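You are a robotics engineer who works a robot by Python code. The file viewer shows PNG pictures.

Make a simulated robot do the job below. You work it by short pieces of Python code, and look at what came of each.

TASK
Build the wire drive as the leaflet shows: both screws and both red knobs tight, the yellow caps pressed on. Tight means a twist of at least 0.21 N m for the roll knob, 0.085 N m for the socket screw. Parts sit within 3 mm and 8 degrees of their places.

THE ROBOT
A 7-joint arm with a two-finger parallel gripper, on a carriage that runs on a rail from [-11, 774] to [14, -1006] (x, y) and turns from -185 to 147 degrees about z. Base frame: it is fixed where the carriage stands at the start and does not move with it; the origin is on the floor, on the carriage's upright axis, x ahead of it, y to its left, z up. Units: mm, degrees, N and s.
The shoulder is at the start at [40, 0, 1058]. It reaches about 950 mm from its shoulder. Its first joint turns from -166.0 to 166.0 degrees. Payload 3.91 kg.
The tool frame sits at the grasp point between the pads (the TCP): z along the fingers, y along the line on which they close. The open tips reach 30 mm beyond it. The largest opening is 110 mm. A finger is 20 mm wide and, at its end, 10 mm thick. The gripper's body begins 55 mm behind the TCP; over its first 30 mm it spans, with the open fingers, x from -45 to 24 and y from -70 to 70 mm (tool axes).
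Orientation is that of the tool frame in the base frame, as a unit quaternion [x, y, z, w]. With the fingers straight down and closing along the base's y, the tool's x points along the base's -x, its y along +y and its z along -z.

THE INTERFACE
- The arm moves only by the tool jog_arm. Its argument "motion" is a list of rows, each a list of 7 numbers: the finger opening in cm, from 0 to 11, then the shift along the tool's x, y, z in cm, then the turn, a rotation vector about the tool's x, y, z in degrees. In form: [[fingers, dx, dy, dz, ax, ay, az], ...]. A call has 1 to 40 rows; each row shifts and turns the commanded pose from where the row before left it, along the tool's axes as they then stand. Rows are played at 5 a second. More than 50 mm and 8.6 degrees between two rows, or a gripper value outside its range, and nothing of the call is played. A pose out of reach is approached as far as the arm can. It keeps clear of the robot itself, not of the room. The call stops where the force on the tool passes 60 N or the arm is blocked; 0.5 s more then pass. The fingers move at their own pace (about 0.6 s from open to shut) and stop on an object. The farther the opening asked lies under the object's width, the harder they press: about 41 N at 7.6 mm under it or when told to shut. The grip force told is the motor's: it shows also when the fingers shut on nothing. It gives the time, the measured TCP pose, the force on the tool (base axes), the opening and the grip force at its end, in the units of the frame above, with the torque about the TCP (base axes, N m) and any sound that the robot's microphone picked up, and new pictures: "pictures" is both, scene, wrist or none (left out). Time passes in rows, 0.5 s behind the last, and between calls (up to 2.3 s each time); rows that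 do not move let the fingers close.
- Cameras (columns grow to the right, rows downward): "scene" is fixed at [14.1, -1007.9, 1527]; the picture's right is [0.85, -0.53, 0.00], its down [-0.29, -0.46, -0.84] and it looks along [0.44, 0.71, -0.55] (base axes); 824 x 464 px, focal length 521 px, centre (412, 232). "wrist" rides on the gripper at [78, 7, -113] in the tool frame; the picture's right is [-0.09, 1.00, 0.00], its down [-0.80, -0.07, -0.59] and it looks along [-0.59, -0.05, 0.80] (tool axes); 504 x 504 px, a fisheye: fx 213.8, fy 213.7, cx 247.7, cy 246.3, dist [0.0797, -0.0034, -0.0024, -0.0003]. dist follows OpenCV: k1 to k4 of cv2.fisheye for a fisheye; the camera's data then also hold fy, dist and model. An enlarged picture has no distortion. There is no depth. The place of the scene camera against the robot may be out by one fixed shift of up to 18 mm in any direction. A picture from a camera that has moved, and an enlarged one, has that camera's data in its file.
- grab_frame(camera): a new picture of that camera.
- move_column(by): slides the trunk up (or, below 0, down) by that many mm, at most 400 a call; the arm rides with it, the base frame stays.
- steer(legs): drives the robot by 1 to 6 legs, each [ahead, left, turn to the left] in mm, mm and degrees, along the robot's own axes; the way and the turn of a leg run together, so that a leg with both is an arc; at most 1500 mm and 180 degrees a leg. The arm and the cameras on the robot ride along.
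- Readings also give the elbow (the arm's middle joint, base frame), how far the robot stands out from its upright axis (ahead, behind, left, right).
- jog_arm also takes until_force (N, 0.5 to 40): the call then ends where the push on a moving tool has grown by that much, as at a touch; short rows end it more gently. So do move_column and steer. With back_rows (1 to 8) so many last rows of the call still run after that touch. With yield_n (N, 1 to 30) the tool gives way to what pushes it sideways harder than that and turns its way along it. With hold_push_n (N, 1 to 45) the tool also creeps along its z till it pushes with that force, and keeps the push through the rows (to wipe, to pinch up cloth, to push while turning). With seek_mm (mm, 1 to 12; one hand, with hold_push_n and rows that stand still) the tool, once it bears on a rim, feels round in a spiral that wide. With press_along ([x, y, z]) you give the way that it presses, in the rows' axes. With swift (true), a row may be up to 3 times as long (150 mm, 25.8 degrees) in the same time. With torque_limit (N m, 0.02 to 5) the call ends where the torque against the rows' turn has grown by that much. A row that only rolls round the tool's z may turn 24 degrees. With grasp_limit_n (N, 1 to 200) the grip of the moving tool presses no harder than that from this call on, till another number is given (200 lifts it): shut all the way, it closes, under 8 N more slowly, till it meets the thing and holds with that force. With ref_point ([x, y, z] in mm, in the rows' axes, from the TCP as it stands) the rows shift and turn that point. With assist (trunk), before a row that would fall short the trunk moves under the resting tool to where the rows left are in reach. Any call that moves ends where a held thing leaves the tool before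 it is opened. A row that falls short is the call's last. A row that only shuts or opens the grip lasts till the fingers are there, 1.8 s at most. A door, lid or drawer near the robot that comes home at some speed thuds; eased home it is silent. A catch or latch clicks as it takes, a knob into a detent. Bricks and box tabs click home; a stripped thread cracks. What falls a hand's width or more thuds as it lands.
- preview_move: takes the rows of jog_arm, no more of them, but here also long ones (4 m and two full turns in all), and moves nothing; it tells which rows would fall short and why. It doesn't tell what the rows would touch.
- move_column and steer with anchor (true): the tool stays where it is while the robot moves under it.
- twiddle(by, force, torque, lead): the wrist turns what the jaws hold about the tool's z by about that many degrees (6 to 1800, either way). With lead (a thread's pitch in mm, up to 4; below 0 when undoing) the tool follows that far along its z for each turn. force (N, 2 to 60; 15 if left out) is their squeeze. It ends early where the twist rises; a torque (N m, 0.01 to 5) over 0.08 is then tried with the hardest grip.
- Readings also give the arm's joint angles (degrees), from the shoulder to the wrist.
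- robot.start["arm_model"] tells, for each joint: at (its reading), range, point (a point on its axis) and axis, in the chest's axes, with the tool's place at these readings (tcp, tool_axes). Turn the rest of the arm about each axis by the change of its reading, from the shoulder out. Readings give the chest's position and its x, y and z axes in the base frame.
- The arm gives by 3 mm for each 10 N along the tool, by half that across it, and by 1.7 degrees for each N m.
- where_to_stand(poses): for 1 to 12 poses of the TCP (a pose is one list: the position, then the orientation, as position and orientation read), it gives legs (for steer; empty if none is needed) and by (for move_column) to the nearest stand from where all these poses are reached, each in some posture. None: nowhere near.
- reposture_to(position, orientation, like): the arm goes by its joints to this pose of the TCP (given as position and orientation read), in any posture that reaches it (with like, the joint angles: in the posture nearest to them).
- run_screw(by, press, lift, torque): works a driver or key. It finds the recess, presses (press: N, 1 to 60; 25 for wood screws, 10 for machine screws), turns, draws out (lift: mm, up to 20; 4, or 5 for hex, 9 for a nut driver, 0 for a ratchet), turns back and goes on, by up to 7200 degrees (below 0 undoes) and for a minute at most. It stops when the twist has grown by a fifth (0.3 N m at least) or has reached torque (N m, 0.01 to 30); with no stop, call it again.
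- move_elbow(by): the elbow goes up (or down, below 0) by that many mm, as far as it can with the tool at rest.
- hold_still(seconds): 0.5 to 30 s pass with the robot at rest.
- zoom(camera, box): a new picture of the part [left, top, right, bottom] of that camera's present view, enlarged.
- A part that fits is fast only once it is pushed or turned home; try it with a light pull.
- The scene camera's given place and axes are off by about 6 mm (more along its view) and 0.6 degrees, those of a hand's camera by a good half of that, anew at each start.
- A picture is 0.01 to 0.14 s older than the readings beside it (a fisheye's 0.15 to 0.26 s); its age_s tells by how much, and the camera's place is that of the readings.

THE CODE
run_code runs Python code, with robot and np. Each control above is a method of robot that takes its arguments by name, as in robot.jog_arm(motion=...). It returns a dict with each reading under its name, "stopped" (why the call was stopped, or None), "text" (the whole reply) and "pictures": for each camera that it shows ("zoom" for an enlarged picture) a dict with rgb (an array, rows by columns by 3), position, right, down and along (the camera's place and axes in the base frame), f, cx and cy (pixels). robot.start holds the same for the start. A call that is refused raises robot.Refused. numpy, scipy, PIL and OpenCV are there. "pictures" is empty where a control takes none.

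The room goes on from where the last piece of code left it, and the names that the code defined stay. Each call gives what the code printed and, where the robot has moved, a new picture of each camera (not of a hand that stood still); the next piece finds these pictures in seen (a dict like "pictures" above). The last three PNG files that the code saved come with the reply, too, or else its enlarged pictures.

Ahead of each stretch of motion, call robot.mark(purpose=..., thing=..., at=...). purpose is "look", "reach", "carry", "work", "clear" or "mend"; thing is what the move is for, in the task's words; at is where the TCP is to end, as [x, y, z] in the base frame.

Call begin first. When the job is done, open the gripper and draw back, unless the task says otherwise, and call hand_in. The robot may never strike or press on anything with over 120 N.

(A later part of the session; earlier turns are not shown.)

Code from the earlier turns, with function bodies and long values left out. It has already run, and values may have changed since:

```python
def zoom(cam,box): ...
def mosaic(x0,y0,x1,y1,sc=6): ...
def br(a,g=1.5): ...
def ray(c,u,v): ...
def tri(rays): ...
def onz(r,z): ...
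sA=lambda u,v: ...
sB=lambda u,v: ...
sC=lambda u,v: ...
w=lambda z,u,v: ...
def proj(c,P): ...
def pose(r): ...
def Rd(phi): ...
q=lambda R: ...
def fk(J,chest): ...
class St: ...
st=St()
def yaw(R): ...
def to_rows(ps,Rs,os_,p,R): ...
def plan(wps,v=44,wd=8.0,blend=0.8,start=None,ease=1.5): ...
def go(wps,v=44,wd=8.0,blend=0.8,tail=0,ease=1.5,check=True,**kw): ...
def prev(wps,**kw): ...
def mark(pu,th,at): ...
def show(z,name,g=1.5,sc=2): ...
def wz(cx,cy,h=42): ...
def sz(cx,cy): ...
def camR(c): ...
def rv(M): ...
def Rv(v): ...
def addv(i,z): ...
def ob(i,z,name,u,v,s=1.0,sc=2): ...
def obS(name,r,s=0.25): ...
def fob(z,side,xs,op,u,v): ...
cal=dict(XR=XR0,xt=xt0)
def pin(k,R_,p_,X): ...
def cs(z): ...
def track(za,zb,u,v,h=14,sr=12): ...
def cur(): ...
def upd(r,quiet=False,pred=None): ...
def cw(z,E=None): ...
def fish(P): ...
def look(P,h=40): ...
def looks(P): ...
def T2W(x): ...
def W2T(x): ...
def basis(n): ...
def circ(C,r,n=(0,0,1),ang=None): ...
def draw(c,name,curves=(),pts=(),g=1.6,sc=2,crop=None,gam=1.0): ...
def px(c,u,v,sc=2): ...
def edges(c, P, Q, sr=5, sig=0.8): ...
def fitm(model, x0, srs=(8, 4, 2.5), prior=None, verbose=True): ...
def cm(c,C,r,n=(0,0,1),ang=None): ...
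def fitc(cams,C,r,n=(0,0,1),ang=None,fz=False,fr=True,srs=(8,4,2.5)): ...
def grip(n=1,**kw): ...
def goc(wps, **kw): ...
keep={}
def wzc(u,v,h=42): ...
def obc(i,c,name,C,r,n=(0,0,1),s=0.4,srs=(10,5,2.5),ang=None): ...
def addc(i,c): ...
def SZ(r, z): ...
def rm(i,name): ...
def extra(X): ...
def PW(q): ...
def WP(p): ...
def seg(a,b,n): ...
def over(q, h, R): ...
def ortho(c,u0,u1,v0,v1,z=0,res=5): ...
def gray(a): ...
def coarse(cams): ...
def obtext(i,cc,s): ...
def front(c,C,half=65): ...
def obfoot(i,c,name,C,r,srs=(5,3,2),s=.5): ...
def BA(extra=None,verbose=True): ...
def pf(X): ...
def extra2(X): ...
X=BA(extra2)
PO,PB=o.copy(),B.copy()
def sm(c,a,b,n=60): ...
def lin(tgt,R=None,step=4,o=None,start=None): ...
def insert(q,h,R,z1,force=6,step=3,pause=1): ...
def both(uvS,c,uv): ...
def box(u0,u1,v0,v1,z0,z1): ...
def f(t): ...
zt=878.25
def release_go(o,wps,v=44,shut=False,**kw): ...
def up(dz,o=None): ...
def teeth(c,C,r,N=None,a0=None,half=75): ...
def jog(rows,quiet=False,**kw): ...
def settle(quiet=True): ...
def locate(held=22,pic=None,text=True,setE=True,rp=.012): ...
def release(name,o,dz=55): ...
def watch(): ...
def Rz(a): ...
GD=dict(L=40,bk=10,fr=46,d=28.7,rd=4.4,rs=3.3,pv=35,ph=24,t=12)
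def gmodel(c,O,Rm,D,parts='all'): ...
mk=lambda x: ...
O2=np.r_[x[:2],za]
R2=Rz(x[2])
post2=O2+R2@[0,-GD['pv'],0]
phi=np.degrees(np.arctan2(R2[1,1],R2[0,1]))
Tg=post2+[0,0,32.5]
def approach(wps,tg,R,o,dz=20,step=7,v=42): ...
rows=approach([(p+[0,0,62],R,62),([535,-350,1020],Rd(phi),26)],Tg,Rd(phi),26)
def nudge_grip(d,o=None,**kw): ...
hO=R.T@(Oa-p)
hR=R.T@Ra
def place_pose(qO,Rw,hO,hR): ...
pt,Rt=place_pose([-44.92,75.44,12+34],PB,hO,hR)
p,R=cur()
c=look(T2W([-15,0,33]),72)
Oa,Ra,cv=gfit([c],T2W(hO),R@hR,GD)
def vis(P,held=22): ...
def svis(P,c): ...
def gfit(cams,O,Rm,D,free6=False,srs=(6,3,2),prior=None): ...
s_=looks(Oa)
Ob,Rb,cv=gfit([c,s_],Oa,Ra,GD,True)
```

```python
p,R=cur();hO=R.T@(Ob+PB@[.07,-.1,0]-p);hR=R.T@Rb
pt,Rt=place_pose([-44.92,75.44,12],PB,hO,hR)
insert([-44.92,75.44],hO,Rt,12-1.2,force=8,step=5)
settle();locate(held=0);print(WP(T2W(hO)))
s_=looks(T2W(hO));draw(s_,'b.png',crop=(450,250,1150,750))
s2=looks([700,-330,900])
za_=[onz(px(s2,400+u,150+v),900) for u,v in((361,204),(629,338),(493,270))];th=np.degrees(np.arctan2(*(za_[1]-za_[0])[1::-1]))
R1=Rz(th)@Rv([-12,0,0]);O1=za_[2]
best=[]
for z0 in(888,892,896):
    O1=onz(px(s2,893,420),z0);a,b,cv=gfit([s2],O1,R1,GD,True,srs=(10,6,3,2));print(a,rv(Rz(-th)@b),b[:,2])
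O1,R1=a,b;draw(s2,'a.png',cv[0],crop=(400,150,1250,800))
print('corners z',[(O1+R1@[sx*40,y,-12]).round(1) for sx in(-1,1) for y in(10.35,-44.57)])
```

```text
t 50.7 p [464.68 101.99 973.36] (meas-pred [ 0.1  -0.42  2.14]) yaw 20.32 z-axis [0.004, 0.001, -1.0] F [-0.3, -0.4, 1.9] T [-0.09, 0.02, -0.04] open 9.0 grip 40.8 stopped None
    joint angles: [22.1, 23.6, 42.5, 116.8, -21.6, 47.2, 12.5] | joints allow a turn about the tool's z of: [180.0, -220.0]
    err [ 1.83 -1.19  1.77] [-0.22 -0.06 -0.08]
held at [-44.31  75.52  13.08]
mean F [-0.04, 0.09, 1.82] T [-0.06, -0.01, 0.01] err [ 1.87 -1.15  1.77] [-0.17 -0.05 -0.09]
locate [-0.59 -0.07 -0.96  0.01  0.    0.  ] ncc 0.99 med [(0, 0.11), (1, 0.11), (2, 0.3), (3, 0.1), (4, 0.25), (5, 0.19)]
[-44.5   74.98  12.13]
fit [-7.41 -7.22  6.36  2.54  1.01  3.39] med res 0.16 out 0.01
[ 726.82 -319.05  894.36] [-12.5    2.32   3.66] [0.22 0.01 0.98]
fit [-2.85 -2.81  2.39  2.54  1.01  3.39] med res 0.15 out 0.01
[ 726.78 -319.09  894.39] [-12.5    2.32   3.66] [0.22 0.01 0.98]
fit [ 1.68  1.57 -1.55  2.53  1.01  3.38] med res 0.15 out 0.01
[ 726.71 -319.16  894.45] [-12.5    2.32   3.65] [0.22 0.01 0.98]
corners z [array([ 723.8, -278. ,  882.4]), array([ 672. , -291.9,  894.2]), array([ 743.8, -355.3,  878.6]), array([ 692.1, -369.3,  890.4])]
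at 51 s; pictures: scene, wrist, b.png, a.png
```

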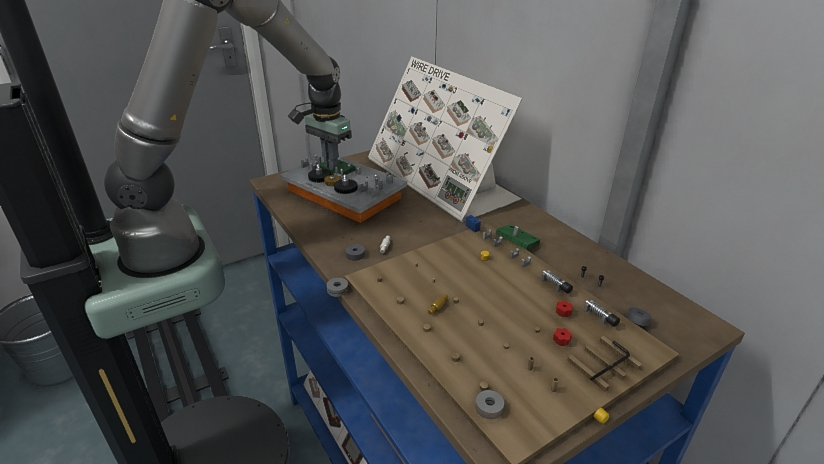

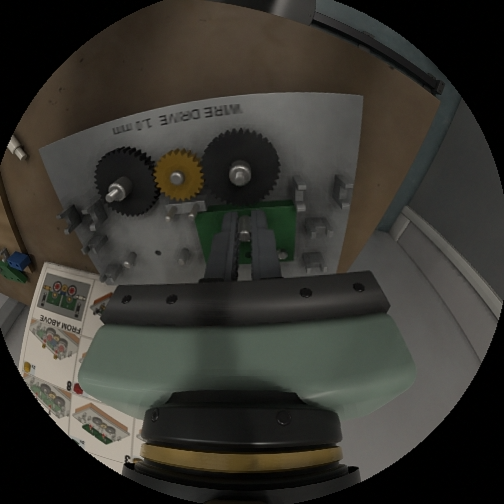

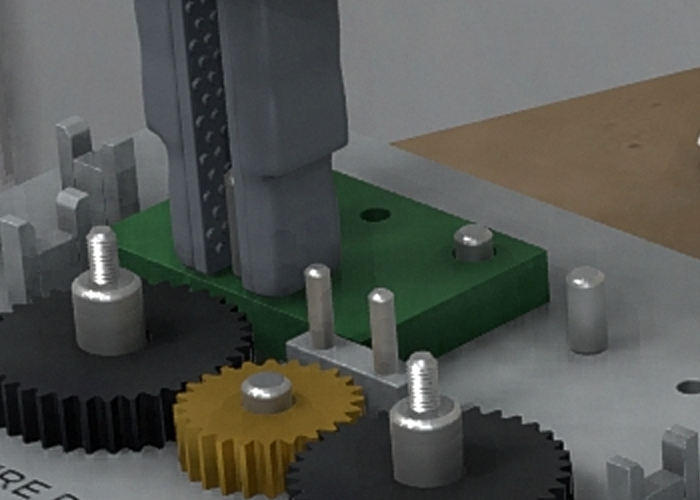

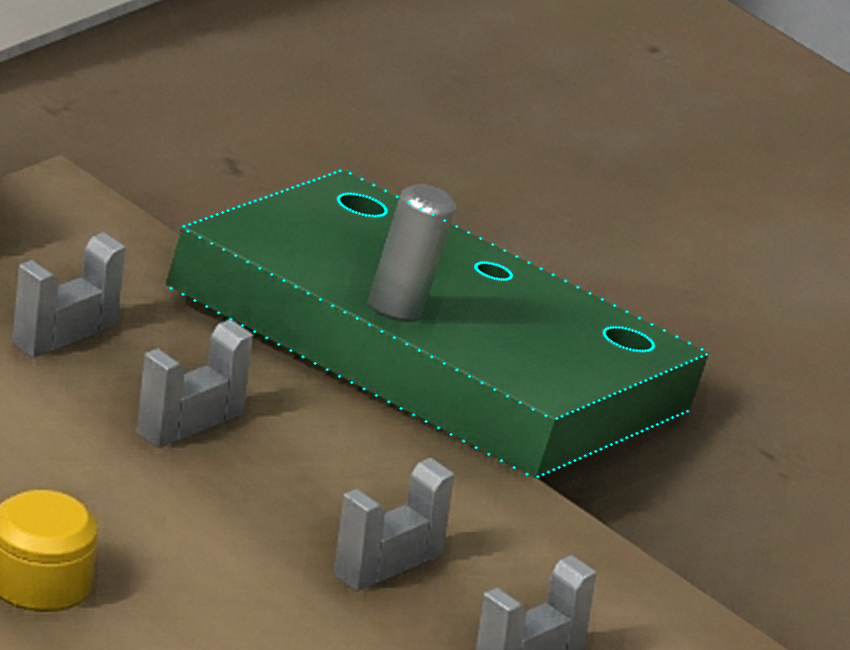

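```python
release('green plate',22)
p,R=cur()
go([(p+[0,0,65],R,26)],v=40,ease=1)
post1=O1+R1@[0,-GD['pv'],0];n1=R1[:,2];T1=post1+n1*32.5
RT1=np.stack([-R1[:,1],-R1[:,0],-n1],1);print(T1,yaw(RT1),np.linalg.det(RT1))
mark('reach','green plate',T1)
def steer(dy):
    r=robot.steer(legs=[[-dy*25/1780,dy,0]]);upd(r);st.cmd=(cur()[0].copy(),cur()[1].copy());print(r['robot x, y, heading'],r['chest position']);return r
steer(-410)
p,R=cur()
rows=approach([(T1+[-40,0,75],RT1,26)],T1,RT1,26,dz=12)
print(robot.preview_move(motion=rows)['text'])
```

```text
t 53.1 p [ 463.58  102.13 1036.7 ] (meas-pred [ 0.02 -0.21 -1.28]) yaw 20.25 z-axis [0.0, 0.002, -1.0] F [1.0, 0.4, 0.0] T [-0.02, 0.04, 0.01] open 25.9 grip 0.0 stopped None
    joint angles: [26.8, 17.8, 47.3, 112.7, -15.5, 56.0, 7.5] | joints allow a turn about the tool's z of: [180.0, -220.0]
    err [ 1.03 -0.91 -0.36] [-0.15  0.15 -0.16]
[ 701.55 -327.57  933.52] 14.512899734507615 0.9999999999999999
t 55.8 p [ 469.46 -306.81 1036.84] (meas-pred None) yaw 20.22 z-axis [0.0, 0.002, -1.0] F [-0.2, 0.1, -0.5] T [0.0, 0.03, 0.04] open 25.9 grip 0.1 stopped None
    joint angles: [26.8, 17.8, 47.2, 112.6, -15.6, 56.1, 7.6]
[2.5, -408.6, -0.1] [5.2, -409.7, 1058.3]
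every row is in reach
at 56 s; pictures: scene, wrist
```

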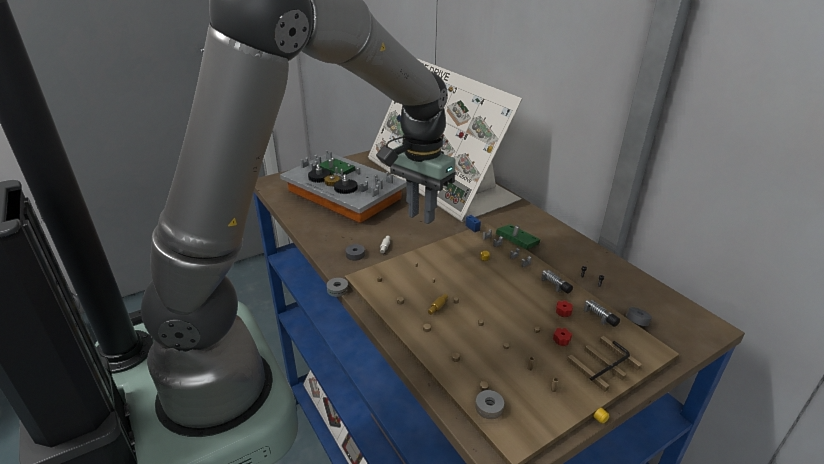

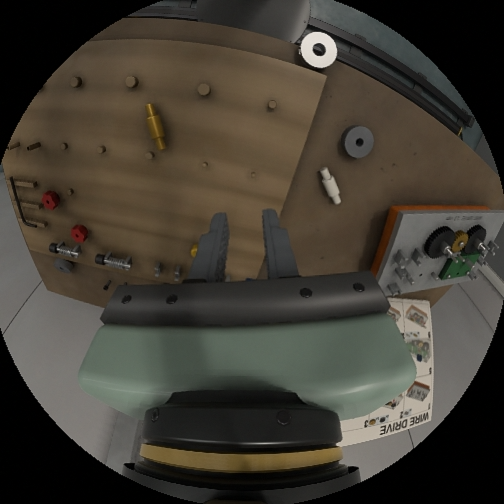

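```python
settle();watch()
c=look(X['proll1'],30);fitc([c],X['proll1'],19.7);print(X['proll1'])
keep['white2']=look([452,-190,886],30);keep['brass3']=look([434,-426,898],32)
rows=approach([(T1+[-40,0,75],RT1,26)],T1,RT1,26,dz=12)
jog(rows);settle()
c=look(O1+R1@[0,-22,0],72);Oa,Ra,cv=gfit([c],O1,R1,GD,True,prior=[5,5,1,.3,.3,1]);print(W2T(Oa+Ra@[0,-GD['pv'],0]),cur()[1].T@Ra);draw(c,'a.png',cv[0])
```

```text
mean F [0.3, 0.53, 0.31] T [0.02, 0.04, 0.01] err [ 0.06 -0.44 -0.1 ] [-0.01 -0.   -0.04]
roll moved [0.006, 0.012, 0.0] tilt [-0.16  0.1 ]
fit [ 385.41 -185.95  891.75   19.77] med res 0.10 out 0.01
[ 385.1  -186.83  891.75]
t 59.0 p [ 700.85 -328.46  933.27] (meas-pred [-0.84 -1.08 -0.3 ]) yaw 14.55 z-axis [-0.224, -0.012, -0.975] F [-0.2, -0.7, 1.4] T [0.02, 0.06, -0.02] open 25.9 grip 0.1 stopped None
    joint angles: [5.6, 65.2, 34.5, 45.9, -28.4, 88.2, 3.7] | joints allow a turn about the tool's z of: [180.0, -180.0]
    err [-0.81 -1.56 -0.36] [-0.12  0.25  0.  ]
mean F [0.36, 0.34, 0.16] T [0.02, 0.0, -0.01] err [-0.69 -1.56 -0.42] [-0.13  0.27  0.03]
fit [-1.14 -0.8  -0.92 -0.02  0.21  0.27] med res 0.13 out 0.06
[ 0.06  0.17 33.04] [[-0. -1.  0.]
 [-1.  0. -0.]
 [ 0. -0. -1.]]
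at 59 s; pictures: scene, wrist, a.png
```

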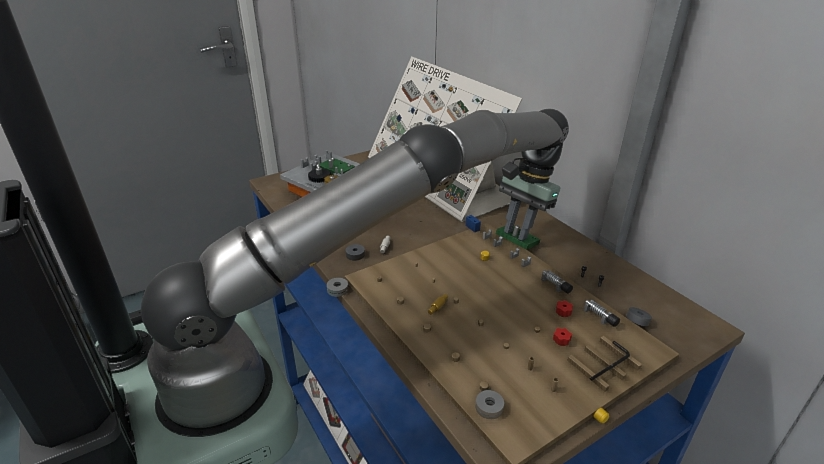

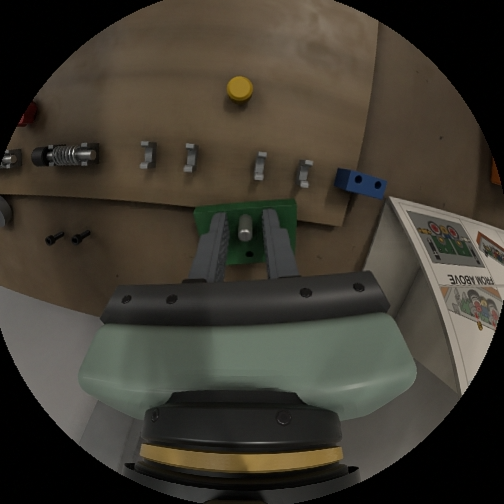

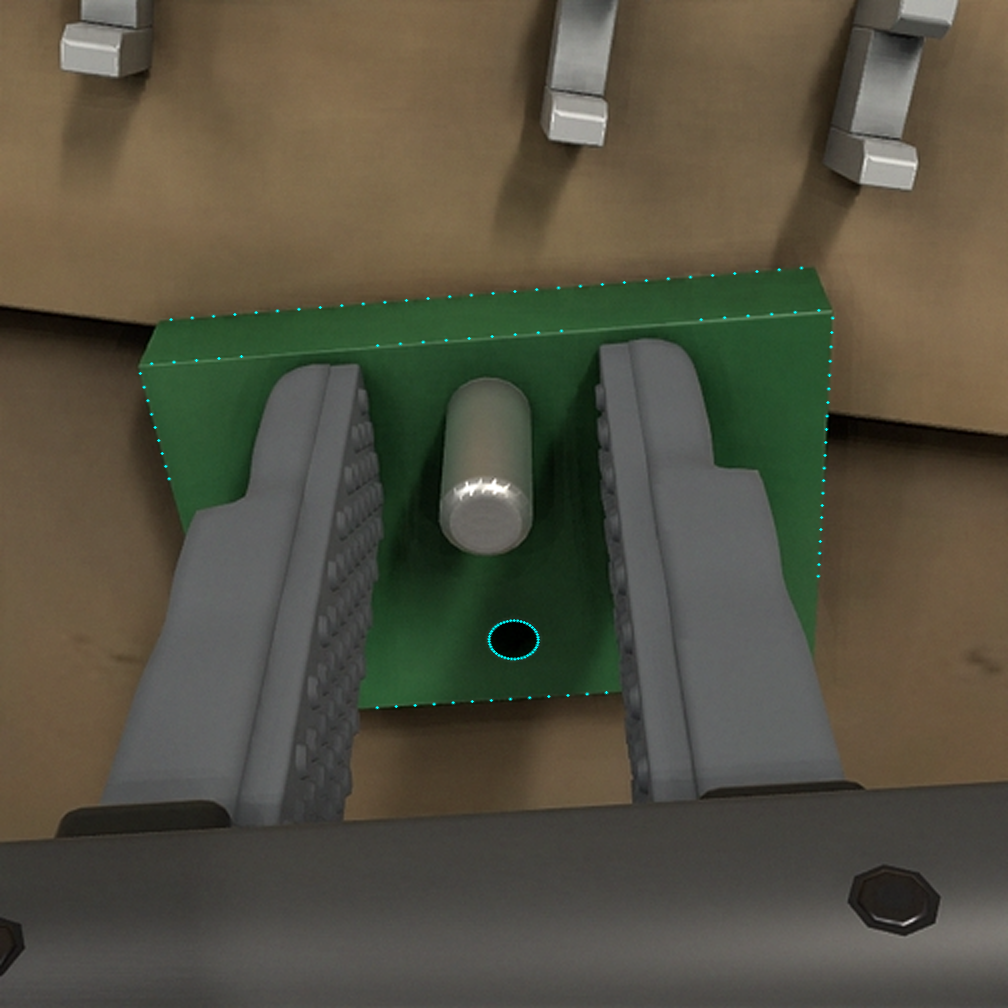

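```python
keep['blue']=wzc(362,183,36);keep['cap1']=wzc(240,88,26);keep['scr2']=wzc(68,238,30);keep['spr1b']=wzc(66,155,42)
grip(2)
p,R=cur();hO=R.T@(Oa-p);hR=R.T@Ra
c=look(Oa+Ra@[0,-22,0],72);Oa,Ra,cv=gfit([c],Oa,Ra,GD,True,prior=[5,5,1,.3,.3,1]);hO=R.T@(Oa-p);hR=R.T@Ra;print(hO)
pt,Rt=place_pose([44.92,75.44,12+34],PB,hO,hR);print(pt,yaw(Rt))
mark('carry','green plate',pt-[0,0,34])
go([(p+[0,0,40],R,0),([600,-270,1025],Rd(18),0),(pt+[5,-30,28],Rt,0),(pt+[0,0,18],Rt,0),(pt,Rt,0)],ease=2)
settle();locate(held=0)
p,R=cur();c=look(T2W([-15,0,33]),72);Ob,Rb,cv=gfit([c],T2W(hO),R@hR,GD,True,prior=[5,5,.5,1,1,3]);print(WP(Ob),rv(Rb@PB.T),W2T(Ob));draw(c,'a.png',cv[0])
```

```text
t 60.2 p [ 700.89 -328.61  933.23] (meas-pred [ 0.07 -0.05  0.06]) yaw 14.57 z-axis [-0.225, -0.011, -0.974] F [1.0, -0.6, -1.1] T [0.01, -0.05, -0.03] open 9.3 grip 41.1 stopped None
    mean force: [0.15, -0.18, 0.29] | joint angles: [5.5, 65.3, 34.4, 45.7, -28.4, 88.4, 3.6] | joints allow a turn about the tool's z of: [180.0, -180.0]
    err [-0.61 -1.55 -0.33] [-0.07  0.29  0.02]
fit [ 0.79 -0.45 -0.04  0.04 -0.09 -0.45] med res 0.12 out 0.07
[-34.81  -0.34  32.91]
[ 495.47   18.15 1006.72] 20.40909573384469
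t 63.5 p [ 494.65   18.86 1006.94] (meas-pred [-0.91  0.77  0.24]) yaw 20.13 z-axis [0.0, -0.0, -1.0] F [0.5, 0.0, -1.2] T [-0.05, 0.02, 0.01] open 9.3 grip 40.6 stopped None
    joint angles: [-21.6, 46.3, 39.1, 72.8, -28.9, 70.7, 41.0] | joints allow a turn about the tool's z of: [170.0, -230.0]
    err [-1.32 -0.75  0.49] [ 0.06  0.13 -0.25]
mean F [0.29, -0.33, -1.99] T [-0.02, 0.02, -0.02] err [-0.93 -0.88  0.43] [ 0.08  0.14 -0.25]
locate [ 0.25 -0.16 -0.74  0.02  0.    0.02] ncc 0.99 med [(0, 0.12), (1, 0.15), (2, 0.93), (3, 0.74), (4, 0.06), (5, 0.19), (6, 0.06), (7, 0.67)]
fit [ 0.07 -0.   -0.04 -0.02 -0.08  0.04] med res 0.11 out 0.01
[44.45 75.44 45.52] [ 0.14 -0.22 -0.22] [-34.87  -0.37  32.95]
at 64 s; pictures: scene, wrist, a.png
```

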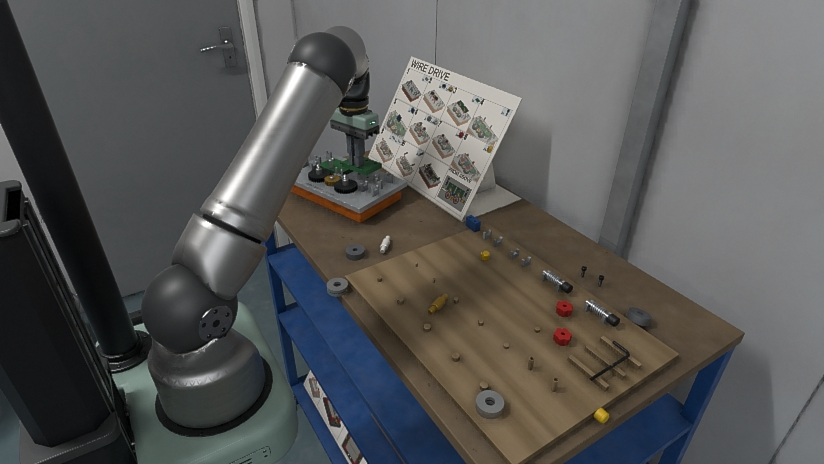

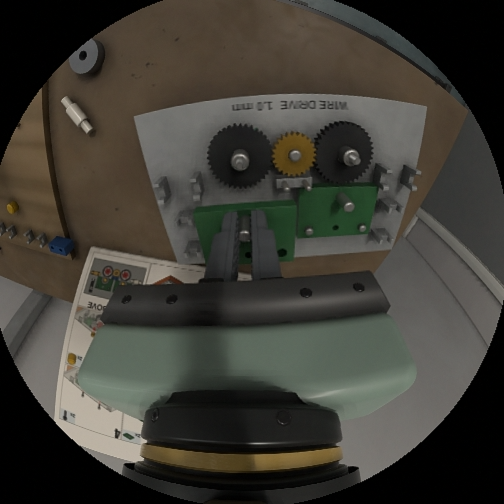

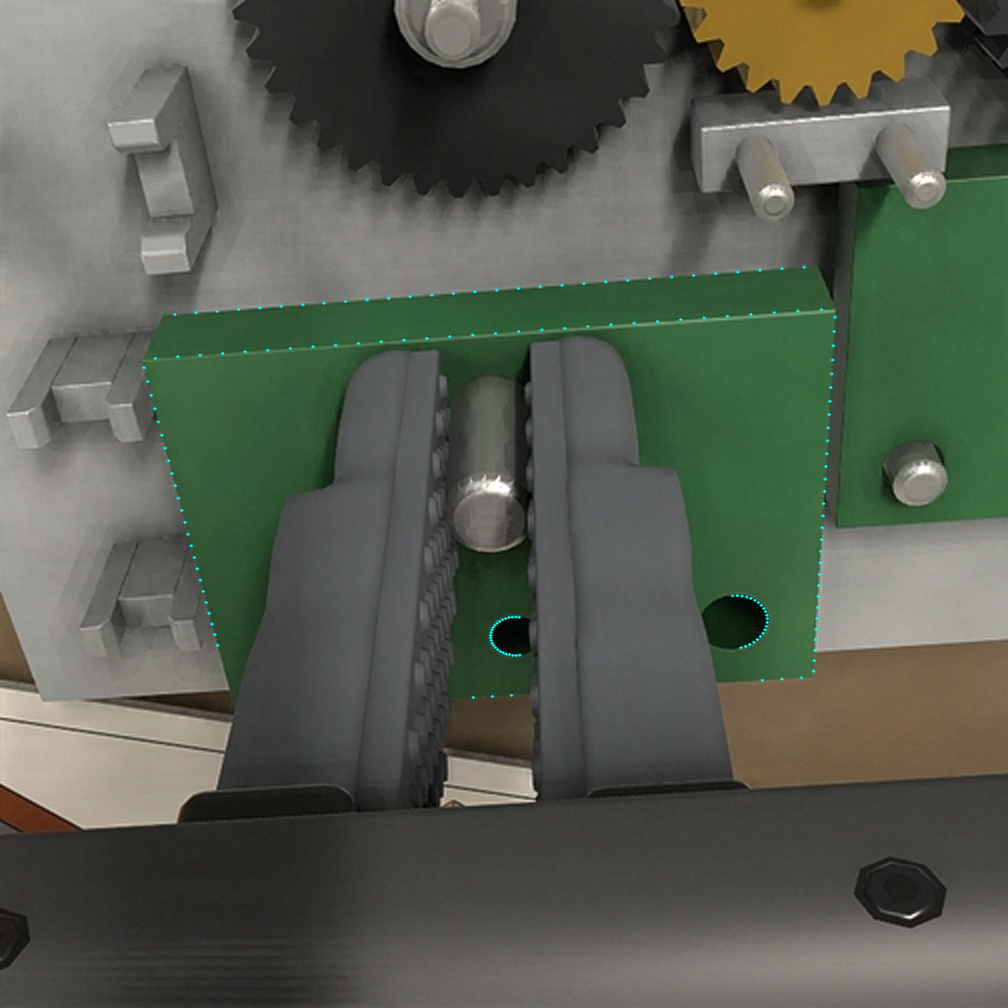

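```python
cL=look(PW([-45,62,12]),48);OL,RL,cv=gfit([cL],PW([-44.92,75.44,12]),PB,GD);print('left plate',WP(OL),rv(RL@PB.T))
hO=R.T@(Ob-p);hR=R.T@Rb
pt,Rt=place_pose([44.92,75.44,12],PB,hO,hR)
insert([44.92,75.44],hO,Rt,12-1.0,force=8,step=5)
settle();locate(held=0);print(WP(T2W(hO)))
ss=looks([737,-508,892]);draw(ss,'a.png',sc=4,crop=(1250,600,2050,1250),g=2,gam=.8);draw(keep['scr2'],'b.png',g=2,gam=.8);draw(keep['scr'],'c.png',g=2,gam=.8)
```

```text
fit [-0.34 -0.44 -0.   -0.    0.    0.  ] med res 0.37 out 0.15
left plate [-44.63  74.97  12.  ] [-0.  0.  0.]
t 66.4 p [495.59  17.94 971.53] (meas-pred [ 0.28 -0.41 -0.51]) yaw 20.69 z-axis [-0.002, -0.002, -1.0] F [-1.3, 0.9, -1.1] T [-0.01, 0.05, 0.04] open 9.3 grip 41.3 stopped None
    joint angles: [-21.8, 48.2, 37.8, 75.0, -29.8, 66.8, 41.1] | joints allow a turn about the tool's z of: [180.0, -230.0]
    err [-0.59 -1.38 -0.81] [0.12 0.05 0.09]
held at [44.99 75.56 10.78]
mean F [-0.55, 0.65, 0.01] T [-0.03, 0.06, 0.05] err [-0.5  -1.41 -0.81] [0.12 0.06 0.1 ]
locate [ 0.32 -0.24  0.64  0.01 -0.    0.  ] ncc 0.99 med [(0, 0.1), (1, 0.16), (2, 2.7), (3, 2.03), (4, 0.13), (5, 0.16)]
[45.49 75.86 11.27]
at 67 s; pictures: scene, wrist, a.png, b.png, c.png
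```

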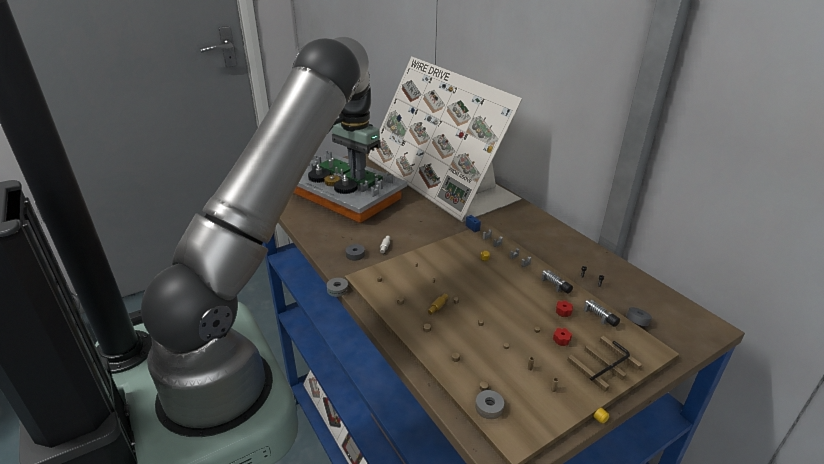

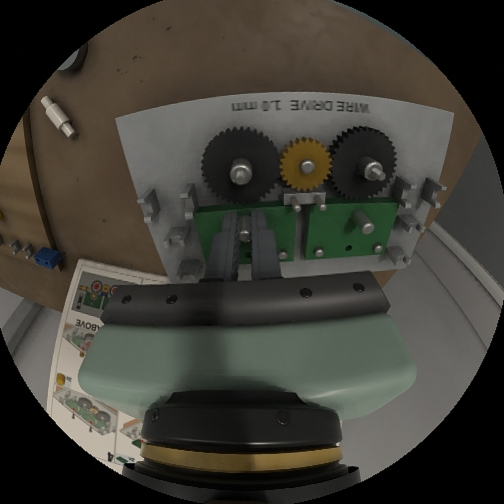

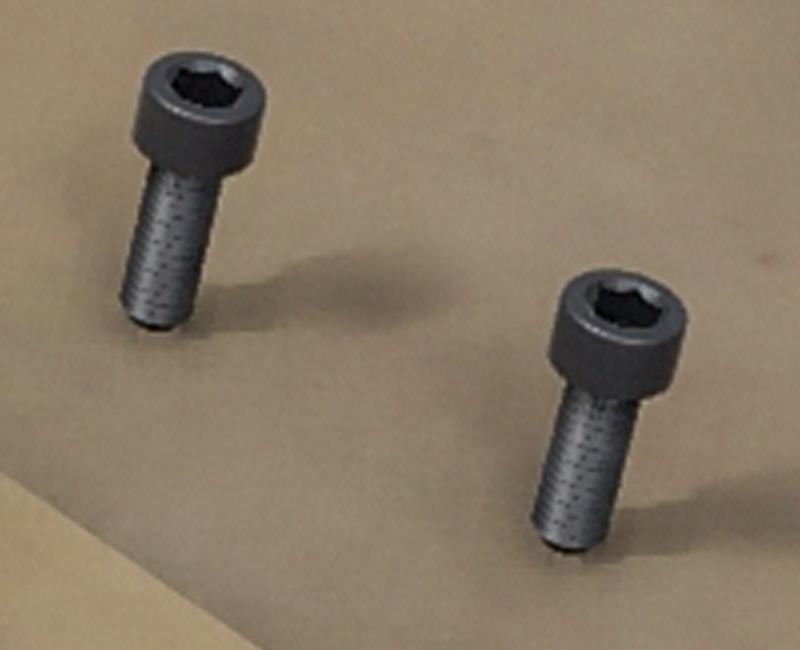

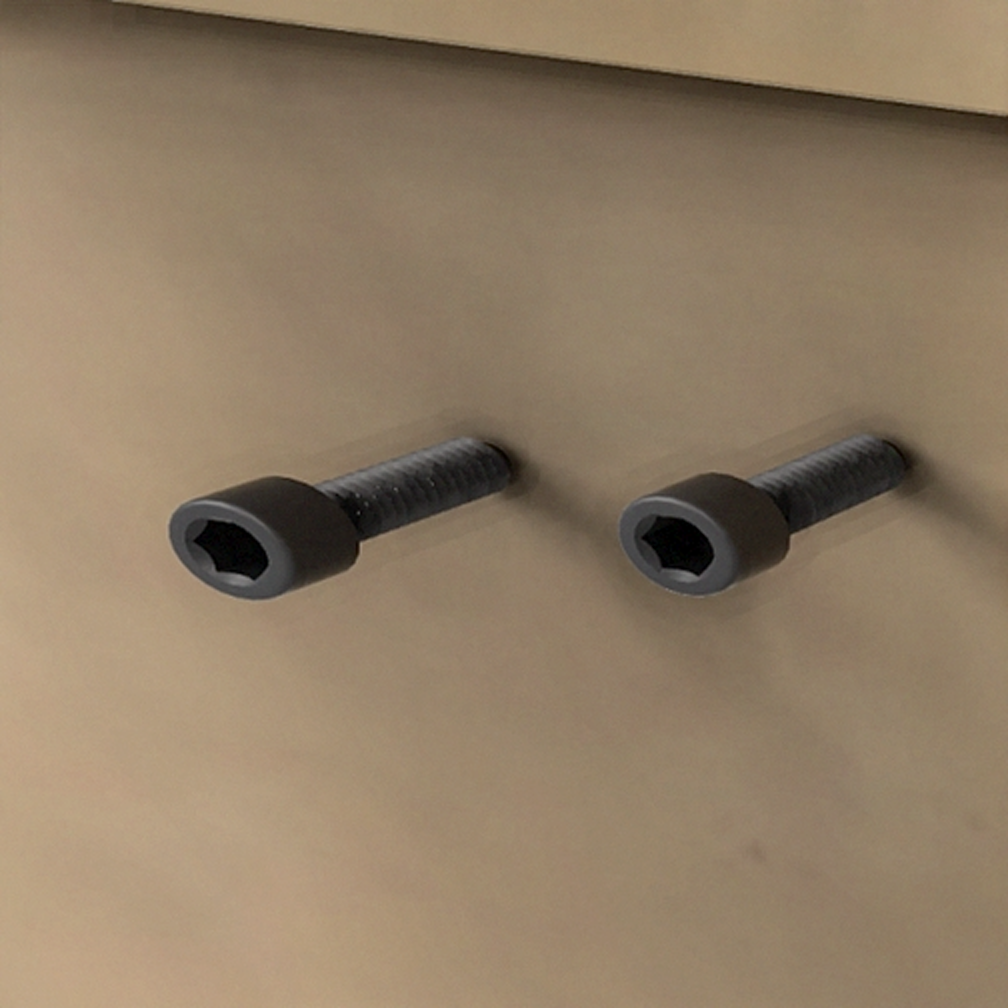

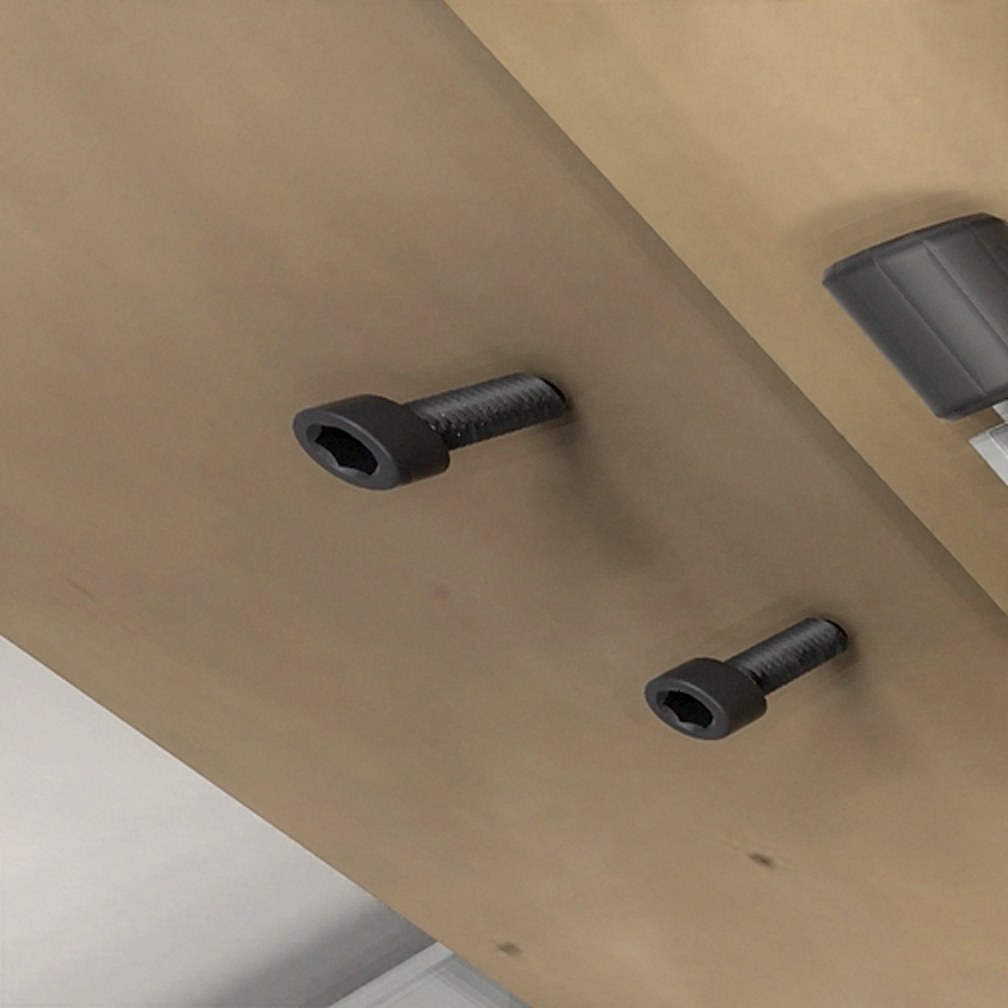

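```python
SC=[]
for a,b,d in(((205,88),(678,547),(686,709)),((624,307),(230,550),(345,449))):
    P,e=tri([px(ss,1250+a[0],600+a[1],4),px(keep['scr2'],*b),px(keep['scr'],*d)]);print(P,e);SC.append(P)
def cylm(c,top,n,r,h,full=False,r_top=None):
    # silhouette model of a cylinder: top rim, two sides, near bottom rim
    n=np.array(n,float);n/=np.linalg.norm(n);a,b=basis(n);d=c['position']-top;a0=np.degrees(np.arctan2(d@b,d@a));out=[]
    out.append(cm(c,top,r if r_top is None else r_top,n,a0+180+np.arange(-80,81,8.) if not full else None))
    for s in(-88,88):
        e=r*(np.cos(np.radians(a0+s))*a+np.sin(np.radians(a0+s))*b);P,Q=seg(top+e-n*h*.12,top+e-n*h*.92,14);out.append((c,P,Q))
    return out
def screwm(c,top,n=(0,0,1),Lh=6,Lt=26):
    n=np.array(n,float)/np.linalg.norm(n)
    return cylm(c,top-n*.4,n,4.95,Lh-.6)+cylm(c,top-n*(Lh+6),n,2.95,Lt-Lh-7)[1:]
for k in(0,1):
    x=fitm(lambda x:screwm(ss,x[:3])+screwm(keep['scr2'],x[:3])+screwm(keep['scr'],x[:3]),SC[k],srs=(4,2));SC[k]=x
cv=[m[1] for k in(0,1) for m in screwm(ss,SC[k])]+[circ(np.r_[SC[k][:2],zt],2.3) for k in(0,1)]+[circ(SC[k]-[0,0,6],5) for k in(0,1)]
draw(ss,'a.png',cv,sc=4,crop=(1250,600,2050,1250),g=2,gam=.8)
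```

```text
[ 735.34 -485.87  902.57] [0.38 0.42 0.14]
[ 741.8  -523.71  902.57] [0.45 0.42 0.14]
fit [ 735.97 -485.68  902.44] med res 0.33 out 0.06
fit [ 741.6  -523.57  902.63] med res 0.97 out 0.48
at 67 s; pictures: a.png
```

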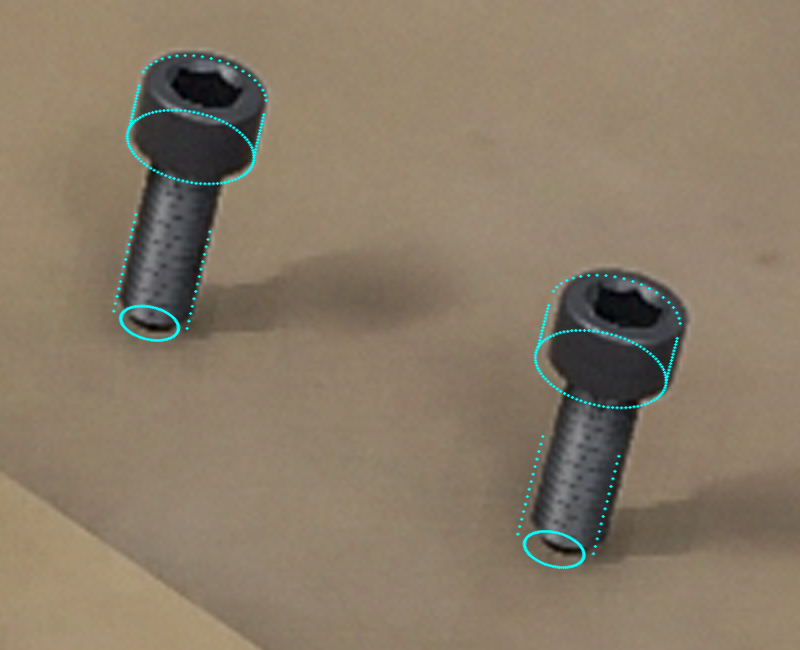

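```python
release('green plate',24)
S1=np.array([735.6,-485.8,902.55]);S2=np.array([741.8,-523.7,902.55]);Ts=S1+[0,0,25.5];p,R=cur()
mark('reach','socket screw',Ts)
rows=approach([(p+[0,0,55],R,24),([600,-280,1020],Rd(15),26)],Ts+[0,0,1],Rd(10),26,dz=18,step=6)
print(robot.preview_move(motion=rows)['text'])
jog(rows);settle()
c=look(S1-[0,0,8],30);x=fitm(lambda x:screwm(c,x[:3],Lt=24),S1,srs=(14,6,3),prior=[20,20,1e-3]);print(W2T(x));draw(c,'a.png',[m[1] for m in screwm(c,x,Lt=24)]+[circ(np.r_[x[:2],zt],2.3),circ(x-[0,0,6],5)],g=2,gam=.8)
```

```text
every row is in reach
t 72.0 p [ 734.1  -485.4   931.09] (meas-pred [-1.5   0.4   2.04]) yaw 9.76 z-axis [-0.002, -0.0, -1.0] F [-1.2, 0.3, -0.6] T [0.0, 0.01, 0.01] open 25.5 grip 0.1 stopped None
    joint angles: [19.6, 61.9, 32.8, 51.9, -30.0, 73.1, -3.2] | joints allow a turn about the tool's z of: [190.0, -180.0]
    err [-1.02 -0.68  0.2 ] [ 0.11  0.15 -0.15]
mean F [-0.41, 0.03, -0.16] T [0.0, -0.01, 0.0] err [ 0.68 -0.74 -0.56] [ 0.12  0.09 -0.02]
fit [ 735.82 -486.26  902.55] med res 0.50 out 0.30
[-0.45 -0.91 28.03]
at 73 s; pictures: scene, wrist, a.png
```

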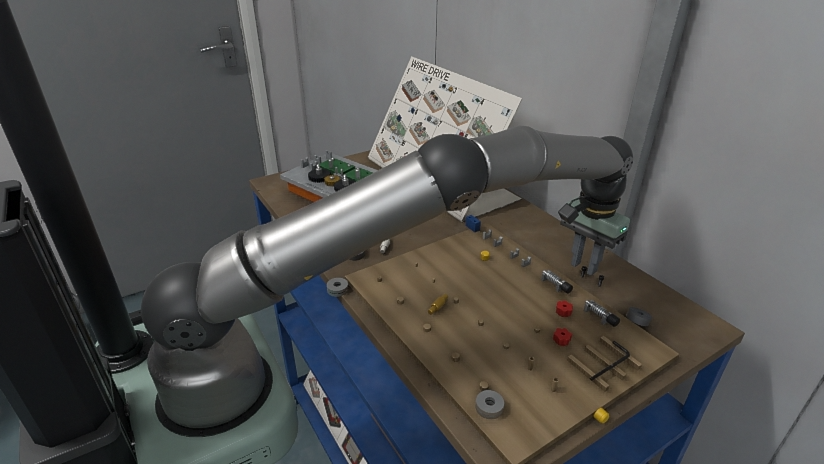

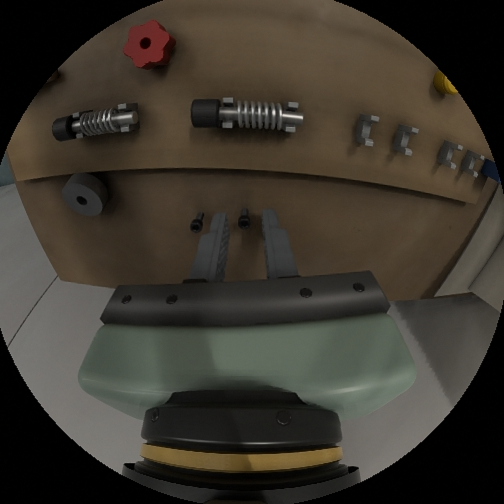

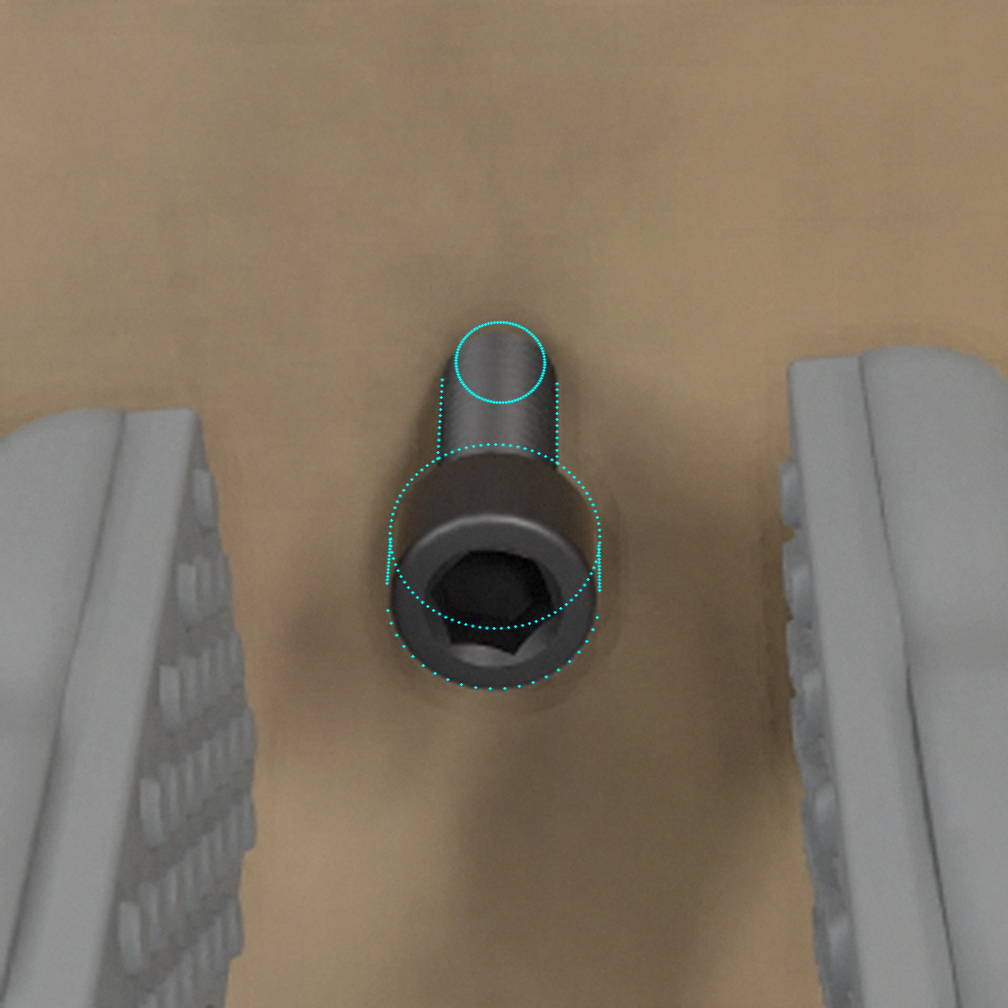

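```python
def fingers():
    op=st.r['opening']/2;out=[]
    for s in(1,-1):
        for a,b in(([10,s*op,30],[-10,s*op,30]),([10,s*op,30],[10,s*op,10]),([-10,s*op,30],[-10,s*op,10])): out.append(np.array([T2W(a_) for a_ in seg(a,b,16)[0]]))
    return out
ss=looks(S1);draw(ss,'a.png',fingers()+[m[1] for m in screwm(ss,x,Lt=24)],sc=4,crop=(1300,550,2050,1300),g=2,gam=.8)
xx=fitm(lambda x:cylm(c,x[:3]-[0,0,.4],(0,0,1),x[3],5.4),np.r_[x,4.9],srs=(4,2),prior=[20,20,1e-3,1])
keep['proll2']=wzc(85,195,36);keep['spr1c']=wzc(247,115,62);keep['spr2']=wzc(95,122,48);keep['knob1b']=wzc(149,45,34);keep['scr2near']=look(S2,24)
```

```text
fit [ 736.08 -486.24  902.55    4.74] med res 0.31 out 0.04
at 73 s; pictures: a.png
```

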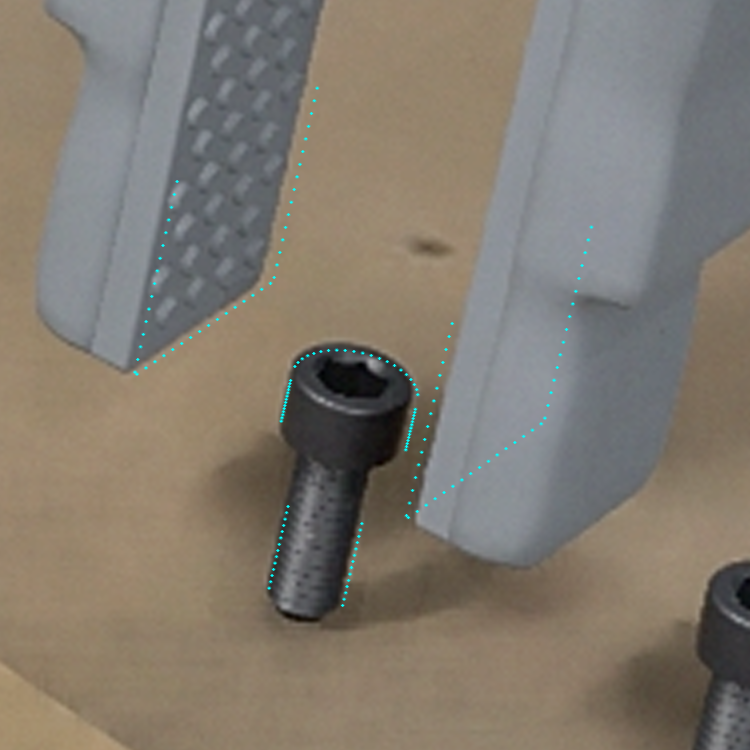

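```python
mark('reach','socket screw',T2W([-.5,-.8,2.8]))
jog([[1.6,-.05,-.08,.28,0,0,0],[1.6,0,0,0,0,0,0],[1.6,0,0,0,0,0,0],[0]*7,[0]*7])
def screwm(c,top,n=(0,0,1),Lh=6,Lt=24):
    n=np.array(n,float)/np.linalg.norm(n)
    return cylm(c,top-n*.4,n,4.76,Lh-.6)+cylm(c,top-n*(Lh+6),n,2.88,Lt-Lh-7)[1:]
c=look(T2W([0,0,35]),26);ss=looks(S1)
draw(c,'a.png',[m[1] for m in screwm(c,np.r_[735.9,-486.24,902.9])],g=2,gam=.8);draw(ss,'b.png',fingers(),sc=4,crop=(1300,550,2050,1300),g=2,gam=.8)
```

```text
t 73.8 p [ 735.12 -486.1   927.72] (meas-pred [-1.18  0.07 -0.1 ]) yaw 9.85 z-axis [-0.001, 0.0, -1.0] F [0.5, 0.2, -0.6] T [-0.01, -0.01, 0.0] open 8.8 grip 41.1 stopped None
    mean force: [0.24, 0.04, 0.24] | joint angles: [19.6, 62.2, 32.7, 51.7, -30.0, 72.9, -3.3] | joints allow a turn about the tool's z of: [190.0, -180.0]
    err [-1.06 -0.65 -0.41] [ 0.12  0.1  -0.06]
at 74 s; pictures: scene, wrist, a.png, b.png
```

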